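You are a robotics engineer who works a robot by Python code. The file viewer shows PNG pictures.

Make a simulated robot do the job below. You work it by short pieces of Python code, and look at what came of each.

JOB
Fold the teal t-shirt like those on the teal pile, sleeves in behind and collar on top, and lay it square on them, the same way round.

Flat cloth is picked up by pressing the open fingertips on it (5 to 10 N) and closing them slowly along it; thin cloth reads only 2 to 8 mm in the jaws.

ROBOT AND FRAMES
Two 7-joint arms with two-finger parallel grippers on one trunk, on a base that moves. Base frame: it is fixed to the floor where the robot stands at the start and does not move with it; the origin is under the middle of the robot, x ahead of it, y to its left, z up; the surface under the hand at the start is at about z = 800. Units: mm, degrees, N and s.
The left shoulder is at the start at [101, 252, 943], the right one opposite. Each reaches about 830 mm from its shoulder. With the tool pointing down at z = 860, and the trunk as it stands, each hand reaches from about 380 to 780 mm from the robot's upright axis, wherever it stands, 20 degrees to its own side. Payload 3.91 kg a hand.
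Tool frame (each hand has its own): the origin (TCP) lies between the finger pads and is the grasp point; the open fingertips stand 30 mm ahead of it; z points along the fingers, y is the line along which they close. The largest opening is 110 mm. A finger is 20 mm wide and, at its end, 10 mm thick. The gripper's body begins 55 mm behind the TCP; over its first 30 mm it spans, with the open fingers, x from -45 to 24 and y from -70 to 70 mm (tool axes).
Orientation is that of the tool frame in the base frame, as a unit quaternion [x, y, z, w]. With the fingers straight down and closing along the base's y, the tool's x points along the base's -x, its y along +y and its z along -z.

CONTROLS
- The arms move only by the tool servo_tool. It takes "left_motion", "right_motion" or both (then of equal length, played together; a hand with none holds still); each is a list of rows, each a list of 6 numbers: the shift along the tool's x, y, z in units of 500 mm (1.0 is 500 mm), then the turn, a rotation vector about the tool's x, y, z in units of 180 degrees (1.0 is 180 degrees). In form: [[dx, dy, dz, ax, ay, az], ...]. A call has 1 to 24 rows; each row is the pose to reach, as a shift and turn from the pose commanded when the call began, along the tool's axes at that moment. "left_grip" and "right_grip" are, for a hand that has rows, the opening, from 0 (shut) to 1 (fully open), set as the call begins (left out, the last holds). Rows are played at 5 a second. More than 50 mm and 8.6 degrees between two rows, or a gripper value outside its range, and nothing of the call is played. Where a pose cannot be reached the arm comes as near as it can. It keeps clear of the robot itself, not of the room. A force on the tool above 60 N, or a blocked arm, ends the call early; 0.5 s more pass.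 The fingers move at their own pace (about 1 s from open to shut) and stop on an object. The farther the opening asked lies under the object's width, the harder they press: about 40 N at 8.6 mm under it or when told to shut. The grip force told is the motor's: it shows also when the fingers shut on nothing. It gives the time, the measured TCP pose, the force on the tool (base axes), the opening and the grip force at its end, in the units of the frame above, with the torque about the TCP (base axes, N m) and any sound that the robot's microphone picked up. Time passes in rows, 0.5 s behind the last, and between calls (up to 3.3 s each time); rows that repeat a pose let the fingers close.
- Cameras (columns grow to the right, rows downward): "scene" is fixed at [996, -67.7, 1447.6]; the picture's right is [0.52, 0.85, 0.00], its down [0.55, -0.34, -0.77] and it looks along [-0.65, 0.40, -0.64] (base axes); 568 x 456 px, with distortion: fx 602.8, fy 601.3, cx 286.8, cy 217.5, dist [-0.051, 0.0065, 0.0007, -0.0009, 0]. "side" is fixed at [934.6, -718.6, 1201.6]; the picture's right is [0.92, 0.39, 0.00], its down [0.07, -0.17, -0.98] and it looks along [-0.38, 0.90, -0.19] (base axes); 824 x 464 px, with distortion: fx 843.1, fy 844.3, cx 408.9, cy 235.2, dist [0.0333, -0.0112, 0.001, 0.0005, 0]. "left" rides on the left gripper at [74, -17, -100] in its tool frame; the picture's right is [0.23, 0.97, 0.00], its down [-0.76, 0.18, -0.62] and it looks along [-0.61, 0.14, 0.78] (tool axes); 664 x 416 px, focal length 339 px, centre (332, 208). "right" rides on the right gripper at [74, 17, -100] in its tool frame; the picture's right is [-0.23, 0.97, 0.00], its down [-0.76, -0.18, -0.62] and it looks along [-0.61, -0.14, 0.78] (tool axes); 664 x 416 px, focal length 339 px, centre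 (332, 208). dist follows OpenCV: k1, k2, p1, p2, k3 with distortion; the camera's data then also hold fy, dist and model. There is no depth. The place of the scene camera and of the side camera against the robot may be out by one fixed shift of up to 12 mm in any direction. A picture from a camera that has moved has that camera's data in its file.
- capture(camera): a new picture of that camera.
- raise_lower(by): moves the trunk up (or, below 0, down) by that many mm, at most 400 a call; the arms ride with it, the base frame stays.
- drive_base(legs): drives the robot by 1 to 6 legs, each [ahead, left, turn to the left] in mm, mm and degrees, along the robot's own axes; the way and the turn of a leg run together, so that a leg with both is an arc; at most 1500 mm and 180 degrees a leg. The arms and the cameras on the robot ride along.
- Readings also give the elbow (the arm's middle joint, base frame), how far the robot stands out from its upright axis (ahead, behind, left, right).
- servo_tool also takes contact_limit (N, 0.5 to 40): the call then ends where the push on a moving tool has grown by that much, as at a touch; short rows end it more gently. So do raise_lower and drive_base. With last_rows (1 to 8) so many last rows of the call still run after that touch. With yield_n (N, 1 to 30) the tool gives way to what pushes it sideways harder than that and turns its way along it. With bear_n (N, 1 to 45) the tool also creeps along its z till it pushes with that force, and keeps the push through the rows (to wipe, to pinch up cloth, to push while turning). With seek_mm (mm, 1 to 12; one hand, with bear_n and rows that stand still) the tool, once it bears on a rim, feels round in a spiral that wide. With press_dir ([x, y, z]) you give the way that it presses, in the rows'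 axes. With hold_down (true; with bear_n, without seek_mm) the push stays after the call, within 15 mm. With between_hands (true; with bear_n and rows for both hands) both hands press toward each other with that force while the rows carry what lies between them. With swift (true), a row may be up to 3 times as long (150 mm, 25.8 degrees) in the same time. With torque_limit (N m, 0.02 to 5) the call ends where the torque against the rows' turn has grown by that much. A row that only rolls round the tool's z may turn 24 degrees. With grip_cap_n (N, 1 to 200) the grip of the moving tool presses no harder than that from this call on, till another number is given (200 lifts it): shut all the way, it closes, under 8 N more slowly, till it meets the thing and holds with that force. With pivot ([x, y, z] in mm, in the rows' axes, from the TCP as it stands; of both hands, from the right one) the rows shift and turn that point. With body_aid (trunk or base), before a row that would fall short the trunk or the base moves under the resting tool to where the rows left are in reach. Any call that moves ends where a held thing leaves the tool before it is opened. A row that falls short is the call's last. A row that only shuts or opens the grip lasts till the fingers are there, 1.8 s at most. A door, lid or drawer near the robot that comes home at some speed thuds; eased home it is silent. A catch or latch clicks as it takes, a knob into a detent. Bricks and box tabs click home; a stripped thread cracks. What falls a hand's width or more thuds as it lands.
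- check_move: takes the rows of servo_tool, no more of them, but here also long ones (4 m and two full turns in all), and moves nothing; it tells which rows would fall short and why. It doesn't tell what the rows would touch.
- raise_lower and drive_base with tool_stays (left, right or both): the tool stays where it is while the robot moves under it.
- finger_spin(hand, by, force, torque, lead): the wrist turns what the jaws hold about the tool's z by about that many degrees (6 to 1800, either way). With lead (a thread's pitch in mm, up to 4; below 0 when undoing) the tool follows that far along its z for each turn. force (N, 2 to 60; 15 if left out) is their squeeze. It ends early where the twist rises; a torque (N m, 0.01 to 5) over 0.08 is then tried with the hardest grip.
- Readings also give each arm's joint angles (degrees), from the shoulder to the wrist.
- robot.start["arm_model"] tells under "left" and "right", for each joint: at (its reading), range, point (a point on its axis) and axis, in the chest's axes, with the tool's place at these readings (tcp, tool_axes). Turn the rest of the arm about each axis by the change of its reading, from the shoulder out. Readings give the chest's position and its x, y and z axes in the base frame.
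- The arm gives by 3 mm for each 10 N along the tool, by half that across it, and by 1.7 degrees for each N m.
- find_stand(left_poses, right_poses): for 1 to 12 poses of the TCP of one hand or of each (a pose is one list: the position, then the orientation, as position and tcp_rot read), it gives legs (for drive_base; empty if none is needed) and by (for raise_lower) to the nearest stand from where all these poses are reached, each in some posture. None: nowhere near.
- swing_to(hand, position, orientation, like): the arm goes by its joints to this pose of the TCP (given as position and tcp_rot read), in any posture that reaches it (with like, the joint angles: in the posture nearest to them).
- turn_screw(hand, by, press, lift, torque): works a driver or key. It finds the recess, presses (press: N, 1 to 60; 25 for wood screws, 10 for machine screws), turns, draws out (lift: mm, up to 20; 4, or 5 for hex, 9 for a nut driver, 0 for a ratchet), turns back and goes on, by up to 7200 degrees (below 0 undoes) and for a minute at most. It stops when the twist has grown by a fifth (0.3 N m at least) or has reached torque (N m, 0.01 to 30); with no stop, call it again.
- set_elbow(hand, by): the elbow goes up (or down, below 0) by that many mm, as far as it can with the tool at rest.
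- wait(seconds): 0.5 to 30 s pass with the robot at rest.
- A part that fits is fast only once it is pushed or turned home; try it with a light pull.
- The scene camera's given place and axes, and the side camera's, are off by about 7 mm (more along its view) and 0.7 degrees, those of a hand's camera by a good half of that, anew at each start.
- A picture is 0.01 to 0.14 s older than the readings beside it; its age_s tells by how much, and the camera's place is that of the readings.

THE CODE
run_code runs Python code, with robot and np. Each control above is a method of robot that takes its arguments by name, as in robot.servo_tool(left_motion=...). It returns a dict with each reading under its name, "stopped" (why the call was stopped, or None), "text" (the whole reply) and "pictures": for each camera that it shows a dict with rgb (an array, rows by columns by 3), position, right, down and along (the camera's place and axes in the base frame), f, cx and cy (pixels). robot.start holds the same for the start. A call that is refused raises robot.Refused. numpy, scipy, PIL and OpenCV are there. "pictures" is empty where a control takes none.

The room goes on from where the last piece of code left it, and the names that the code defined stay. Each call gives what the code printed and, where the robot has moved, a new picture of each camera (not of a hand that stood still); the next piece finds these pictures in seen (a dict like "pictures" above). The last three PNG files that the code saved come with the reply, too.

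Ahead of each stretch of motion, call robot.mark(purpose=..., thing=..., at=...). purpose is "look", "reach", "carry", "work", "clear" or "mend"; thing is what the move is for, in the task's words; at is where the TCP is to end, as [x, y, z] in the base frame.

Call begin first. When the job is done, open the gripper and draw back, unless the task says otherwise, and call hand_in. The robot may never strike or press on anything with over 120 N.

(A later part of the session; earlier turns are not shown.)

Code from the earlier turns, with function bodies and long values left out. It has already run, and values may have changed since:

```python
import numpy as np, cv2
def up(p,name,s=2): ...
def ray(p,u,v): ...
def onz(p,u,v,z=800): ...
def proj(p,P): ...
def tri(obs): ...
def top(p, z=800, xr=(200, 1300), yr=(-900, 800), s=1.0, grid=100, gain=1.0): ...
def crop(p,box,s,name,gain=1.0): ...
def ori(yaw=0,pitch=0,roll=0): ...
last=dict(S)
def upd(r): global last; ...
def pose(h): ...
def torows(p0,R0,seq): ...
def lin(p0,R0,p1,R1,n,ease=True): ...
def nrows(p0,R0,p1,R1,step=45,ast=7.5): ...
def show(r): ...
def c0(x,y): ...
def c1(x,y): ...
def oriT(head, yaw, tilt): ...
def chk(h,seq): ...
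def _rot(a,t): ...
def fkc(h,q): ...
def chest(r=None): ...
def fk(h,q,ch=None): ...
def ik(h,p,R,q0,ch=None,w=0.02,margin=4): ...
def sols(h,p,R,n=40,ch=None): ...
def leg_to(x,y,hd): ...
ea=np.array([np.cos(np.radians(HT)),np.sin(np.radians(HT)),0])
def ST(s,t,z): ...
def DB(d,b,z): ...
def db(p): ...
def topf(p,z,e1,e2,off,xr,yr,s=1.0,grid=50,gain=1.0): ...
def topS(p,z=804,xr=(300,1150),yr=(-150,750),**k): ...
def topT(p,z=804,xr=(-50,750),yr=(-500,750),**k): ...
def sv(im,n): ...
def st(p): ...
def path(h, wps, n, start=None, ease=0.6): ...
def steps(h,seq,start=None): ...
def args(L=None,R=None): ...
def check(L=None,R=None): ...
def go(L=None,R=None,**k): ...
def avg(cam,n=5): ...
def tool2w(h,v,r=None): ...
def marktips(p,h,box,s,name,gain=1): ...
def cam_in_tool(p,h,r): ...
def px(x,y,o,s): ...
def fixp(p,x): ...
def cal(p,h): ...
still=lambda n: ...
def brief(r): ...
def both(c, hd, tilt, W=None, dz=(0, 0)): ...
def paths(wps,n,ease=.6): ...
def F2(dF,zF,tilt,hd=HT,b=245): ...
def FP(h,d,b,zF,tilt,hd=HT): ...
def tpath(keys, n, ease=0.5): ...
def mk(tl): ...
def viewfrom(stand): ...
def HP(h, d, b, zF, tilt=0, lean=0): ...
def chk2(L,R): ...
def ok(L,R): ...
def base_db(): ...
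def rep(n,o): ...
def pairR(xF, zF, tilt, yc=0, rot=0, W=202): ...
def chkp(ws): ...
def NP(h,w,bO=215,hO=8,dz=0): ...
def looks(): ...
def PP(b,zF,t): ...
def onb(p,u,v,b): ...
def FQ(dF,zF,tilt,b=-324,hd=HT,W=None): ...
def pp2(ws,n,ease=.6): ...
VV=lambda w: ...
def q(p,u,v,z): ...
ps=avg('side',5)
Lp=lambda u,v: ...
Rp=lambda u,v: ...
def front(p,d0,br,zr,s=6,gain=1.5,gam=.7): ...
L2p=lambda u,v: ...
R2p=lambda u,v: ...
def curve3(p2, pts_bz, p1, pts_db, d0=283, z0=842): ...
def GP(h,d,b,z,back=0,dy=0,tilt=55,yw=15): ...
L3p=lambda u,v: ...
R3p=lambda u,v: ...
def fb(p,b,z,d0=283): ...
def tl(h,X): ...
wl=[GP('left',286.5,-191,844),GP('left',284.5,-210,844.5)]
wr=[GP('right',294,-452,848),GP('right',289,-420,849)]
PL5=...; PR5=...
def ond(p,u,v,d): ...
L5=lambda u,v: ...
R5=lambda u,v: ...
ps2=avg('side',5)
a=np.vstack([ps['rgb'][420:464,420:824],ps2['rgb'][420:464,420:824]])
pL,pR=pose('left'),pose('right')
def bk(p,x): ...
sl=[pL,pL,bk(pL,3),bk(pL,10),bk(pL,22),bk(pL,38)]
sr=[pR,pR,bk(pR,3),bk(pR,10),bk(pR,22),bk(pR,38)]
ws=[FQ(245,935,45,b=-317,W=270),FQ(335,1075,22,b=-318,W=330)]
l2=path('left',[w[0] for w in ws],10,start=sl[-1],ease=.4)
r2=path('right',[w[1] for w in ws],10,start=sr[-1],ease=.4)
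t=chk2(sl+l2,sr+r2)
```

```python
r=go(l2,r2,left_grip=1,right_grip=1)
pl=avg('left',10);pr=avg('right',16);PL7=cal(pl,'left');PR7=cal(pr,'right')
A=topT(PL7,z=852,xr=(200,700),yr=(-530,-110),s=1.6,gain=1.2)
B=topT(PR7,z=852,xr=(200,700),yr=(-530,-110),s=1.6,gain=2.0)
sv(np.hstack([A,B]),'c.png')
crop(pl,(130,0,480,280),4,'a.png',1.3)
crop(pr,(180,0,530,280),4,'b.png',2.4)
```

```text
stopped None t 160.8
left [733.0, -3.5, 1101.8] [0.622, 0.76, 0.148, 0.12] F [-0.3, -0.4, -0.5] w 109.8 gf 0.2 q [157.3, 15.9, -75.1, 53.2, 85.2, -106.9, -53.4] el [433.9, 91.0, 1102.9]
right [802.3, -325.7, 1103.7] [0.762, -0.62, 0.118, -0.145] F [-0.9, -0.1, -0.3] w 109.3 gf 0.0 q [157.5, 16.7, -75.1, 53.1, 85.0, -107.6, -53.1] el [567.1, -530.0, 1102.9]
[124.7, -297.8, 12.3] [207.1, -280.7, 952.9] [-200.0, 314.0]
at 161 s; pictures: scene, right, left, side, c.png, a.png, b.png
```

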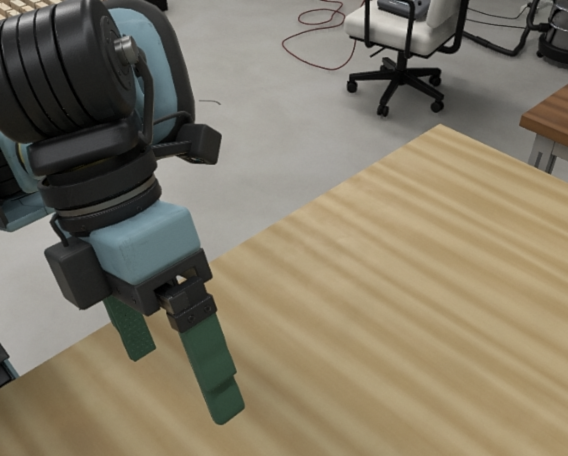

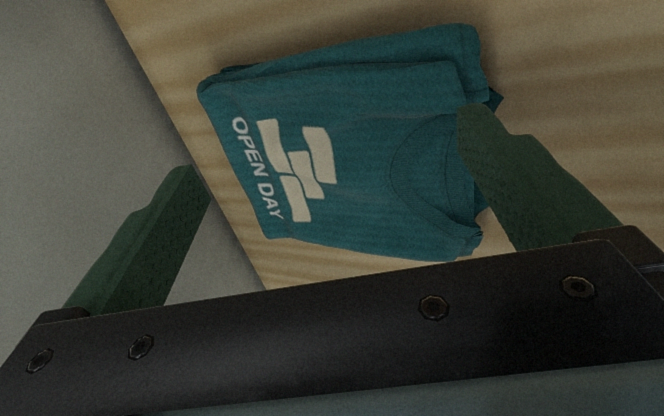

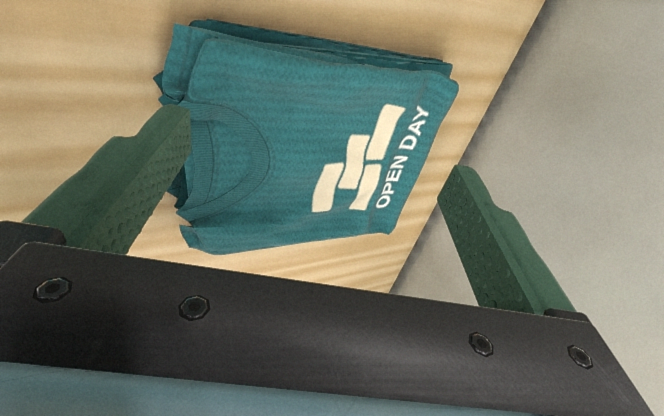

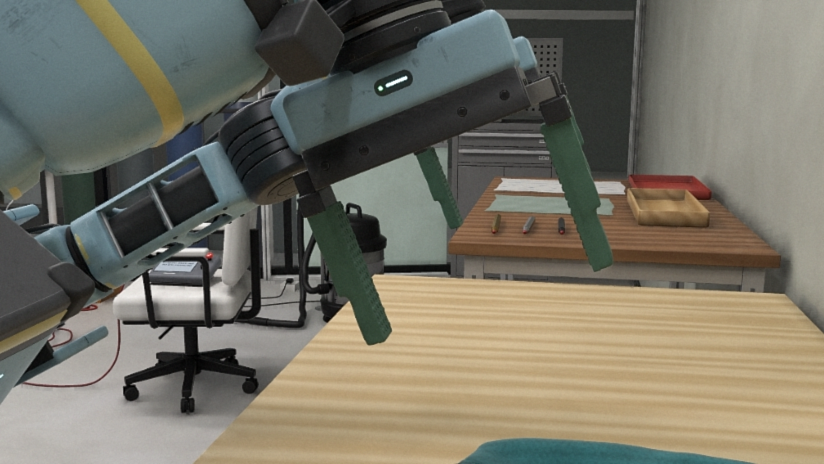

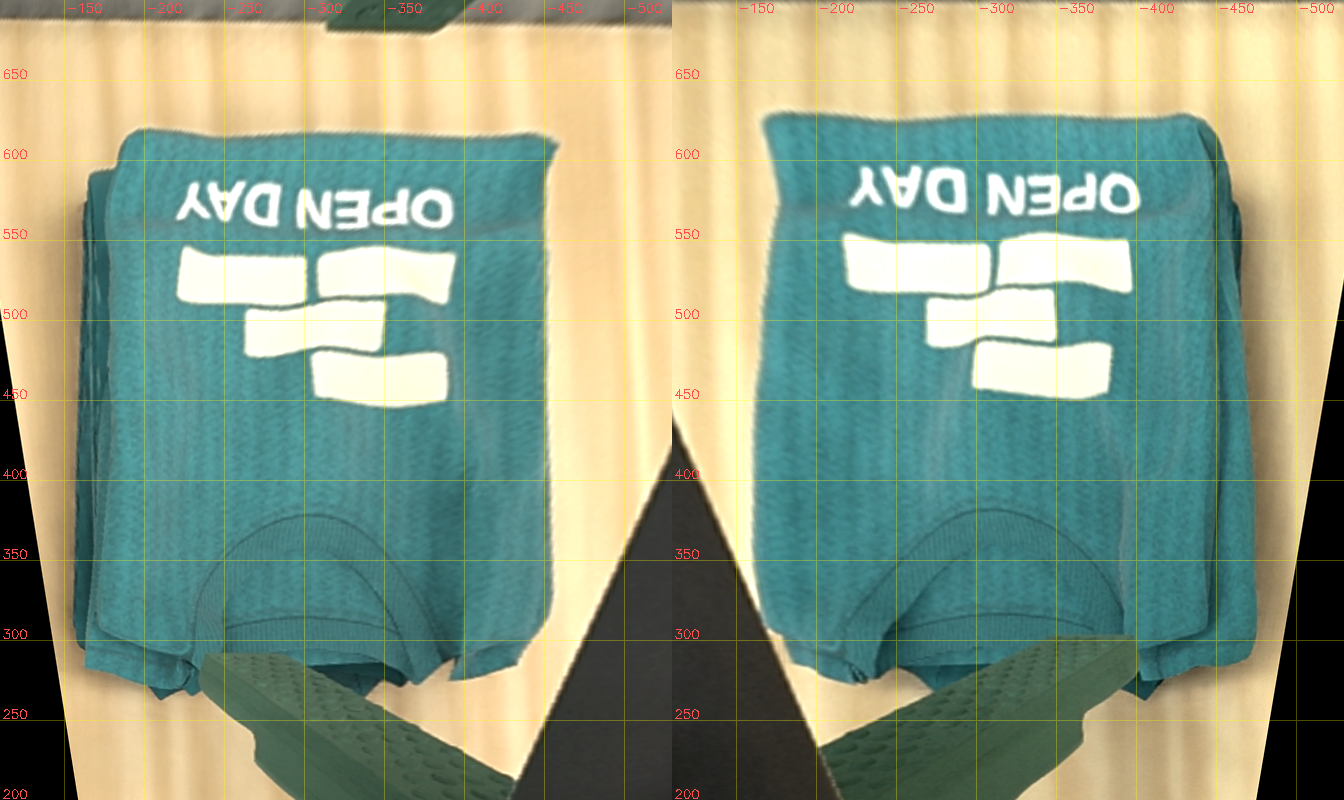

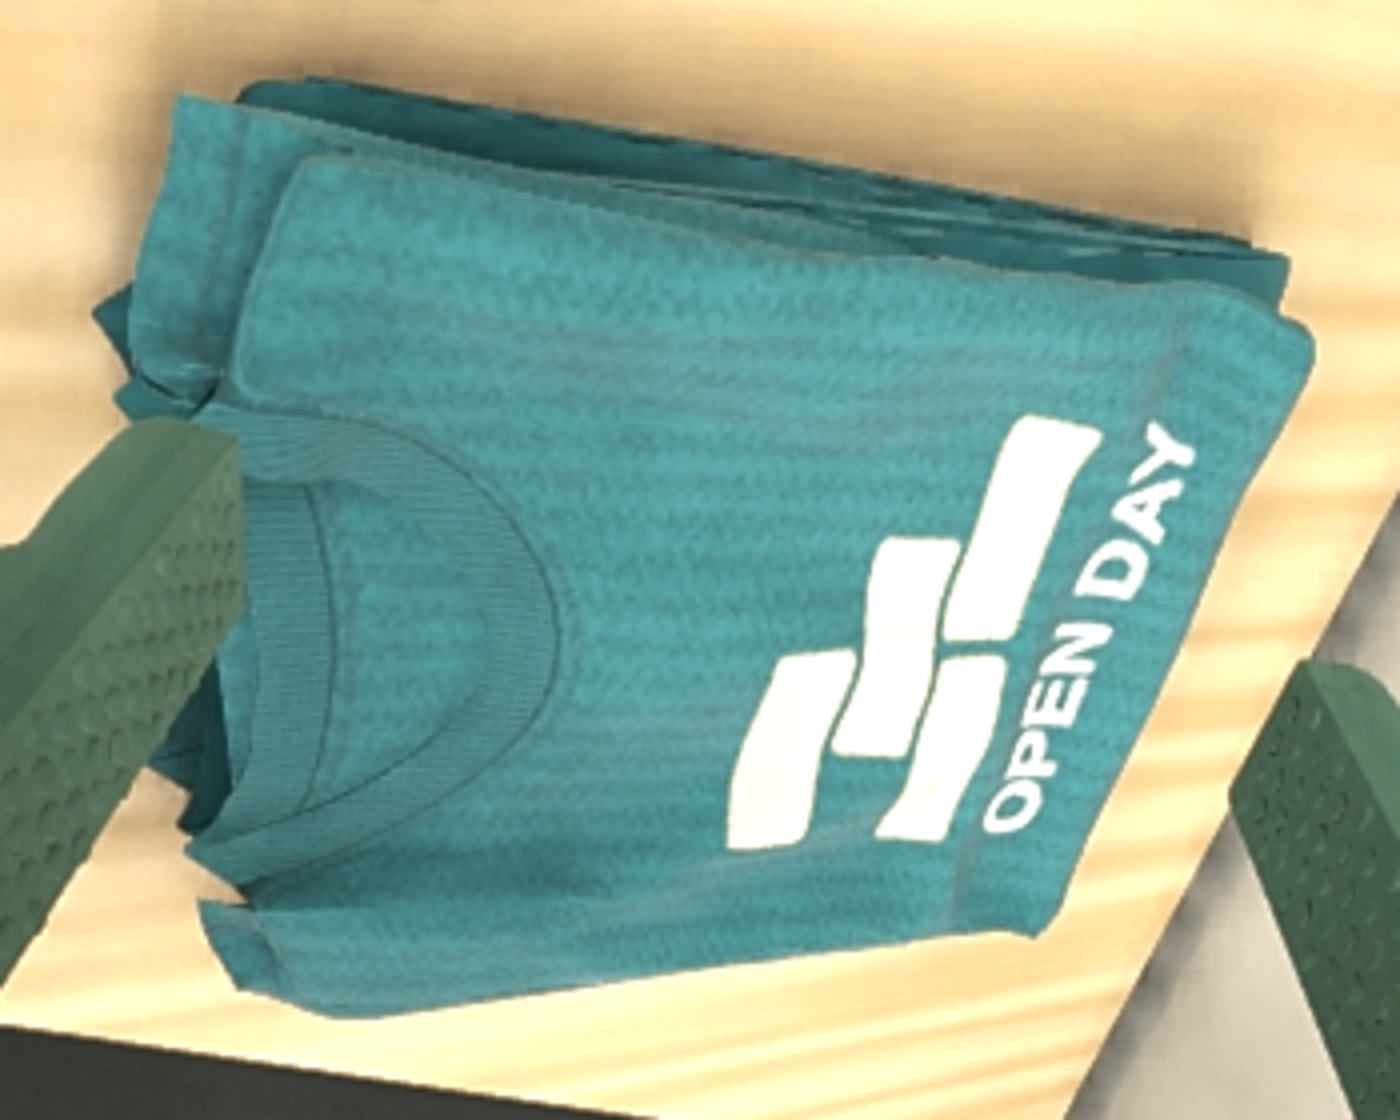

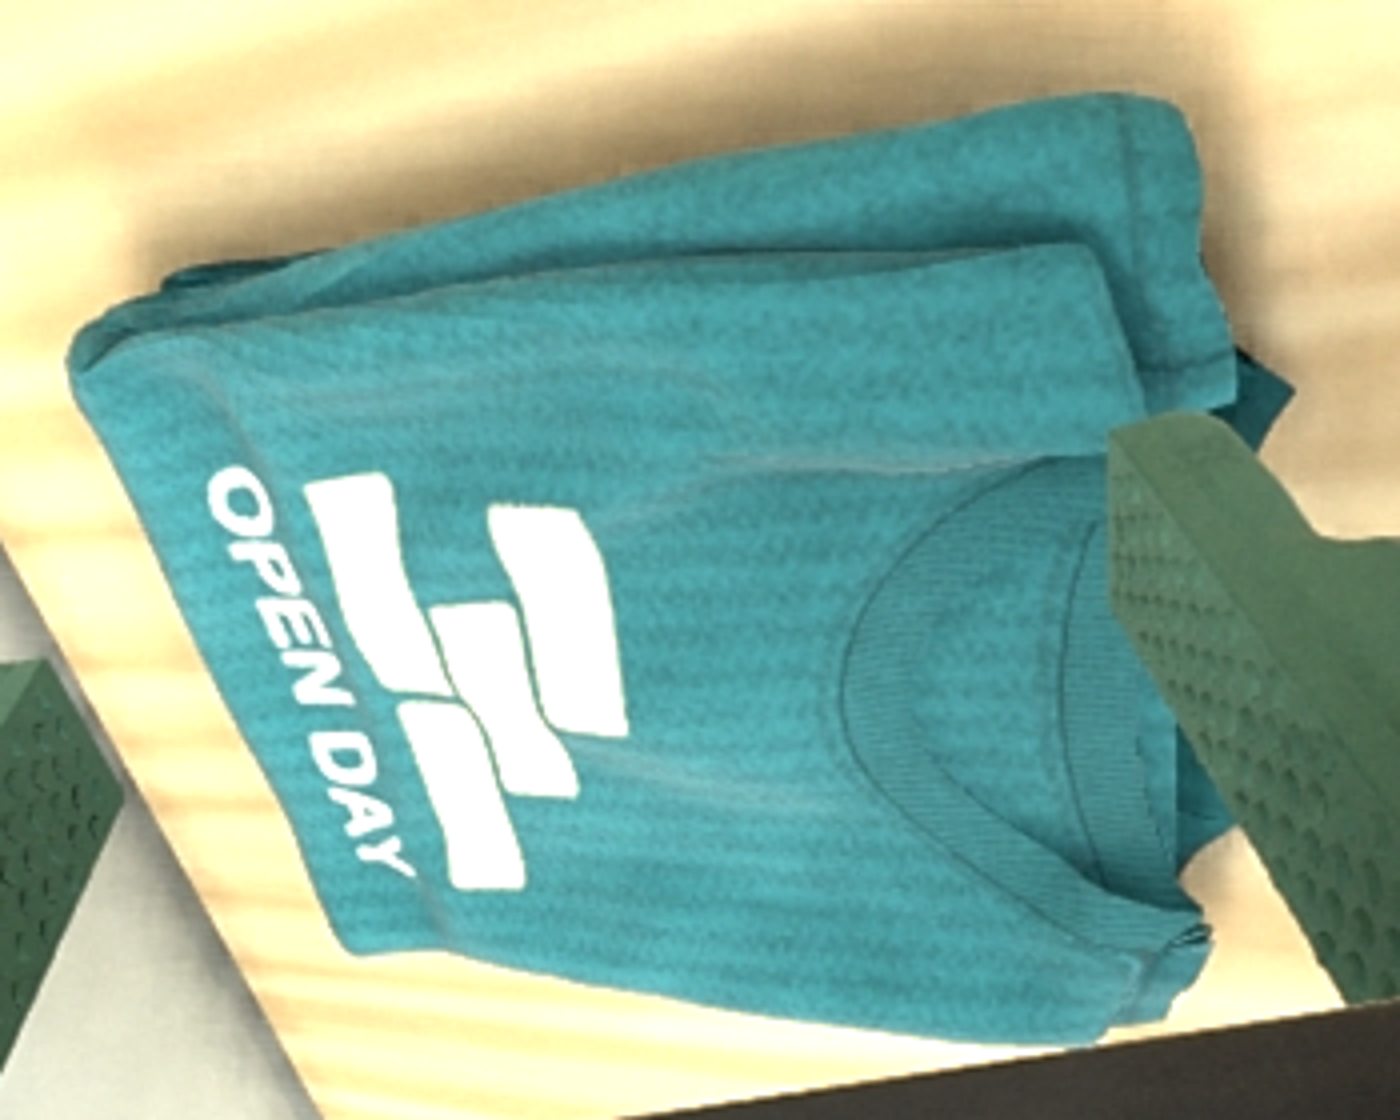

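```python
L7=lambda u,v:(PL7,130+u/4-.5,v/4-.5);R7=lambda u,v:(PR7,180+u/4-.5,v/4-.5)
pairs={'A ln':((780,657),(628,735)),'A rn':((728,848),(578,508)),'C l f':((1102,433),(453,887)),'D r f':((945,842),(303,487)),'collar apex':((558,628),(842,690)),'foldL':((1312,345),(347,950)),'foldR':((1037,937),(78,335)),'R tongue':((198,900),(1237,402)),'R shoulder':((335,1015),(1088,247)),'L shoulder':((305,160),(1100,1040))}
for k,(a,b) in pairs.items():
    X,e=tri([L7(*a),R7(*b)]);print(k,db(X).round(0),e)
for nm,f,uv,z in[('hemL corner',L7,(178,97),838),('pile L near bottom',L7,(245,88),808),('pile L far',L7,(1288,258),826),('pile tipL',L7,(92,315),803),('hemR corner',R7,(1170,100),835),('hemR mid',R7,(750,152),838),('pile R bottom',R7,(185,268),806),('pile tipR',R7,(1295,390),805)]:
    print(nm,db(onz(*f(*uv),z)).round(0))
# dense height by plane sweep
zs=np.arange(835,890,2.);cost=[]
def hp(im):
    g=cv2.cvtColor(im,cv2.COLOR_RGB2GRAY).astype(np.float32);g=cv2.GaussianBlur(g,(0,0),1)-cv2.GaussianBlur(g,(0,0),5);return g
print(last['text'][:400])
```

```text
A ln [ 452. -303.  858.] [array([1.8, 0.5]), array([ 1.7, -0.4])]
A rn [ 450. -385.  856.] [array([1.1, 0.3]), array([ 1.4, -0.4])]
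C l f [ 547. -223.  856.] [array([2.7, 0.9]), array([ 2.1, -0.8])]
D r f [ 546. -396.  853.] [array([1.7, 0.7]), array([ 2.2, -0.7])]
collar apex [ 385. -306.  834.] [array([1.4, 0.2]), array([ 1.3, -0.2])]
foldL [ 608. -188.  864.] [array([3. , 1.1]), array([ 2.1, -1. ])]
foldR [ 607. -452.  858.] [array([0.7, 0.3]), array([ 1. , -0.4])]
R tongue [ 275. -399.  842.] [array([-0.1, -0. ]), array([-0.1, -0. ])]
R shoulder [ 311. -445.  857.] [array([-3. ,  0.1]), array([-4.4,  0.7])]
L shoulder [ 307. -172.  853.] [array([-0.8, -0.1]), array([-0.5, -0. ])]
hemL corner [ 283. -167.  838.]
pile L near bottom [ 299. -170.  808.]
pile L far [ 615. -172.  826.]
pile tipL [ 261. -230.  803.]
hemR corner [ 292. -467.  835.]
hemR mid [ 389. -470.  838.]
pile R bottom [ 602. -453.  806.]
pile tipR [ 262. -385.  805.]
time_s: 160.8
left_position: [733.0, -3.5, 1101.8]
left_tcp_rot: [0.622, 0.76, 0.148, 0.12]
left_contact_force: [-0.3, -0.4, -0.5]
left_wrist_torque: [0.06, -0.07, 0.02]
left_width: 109.8
left_grasp_force: 0.2
left_joint angles: [157.3, 15.9, -75.1, 53.2, 85.2, -106.9, -53.4]
left_elbow: [433.9, 91.0, 1102.9]
right_position: [802.3, -325.7, 1103.7]
right_tcp_rot: [0.762, -0.62, 0.118, -0.145]
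righ
at 161 s; pictures: none, as the robot has not moved
```

Request:
hand_in()

```text
Handed in.
```

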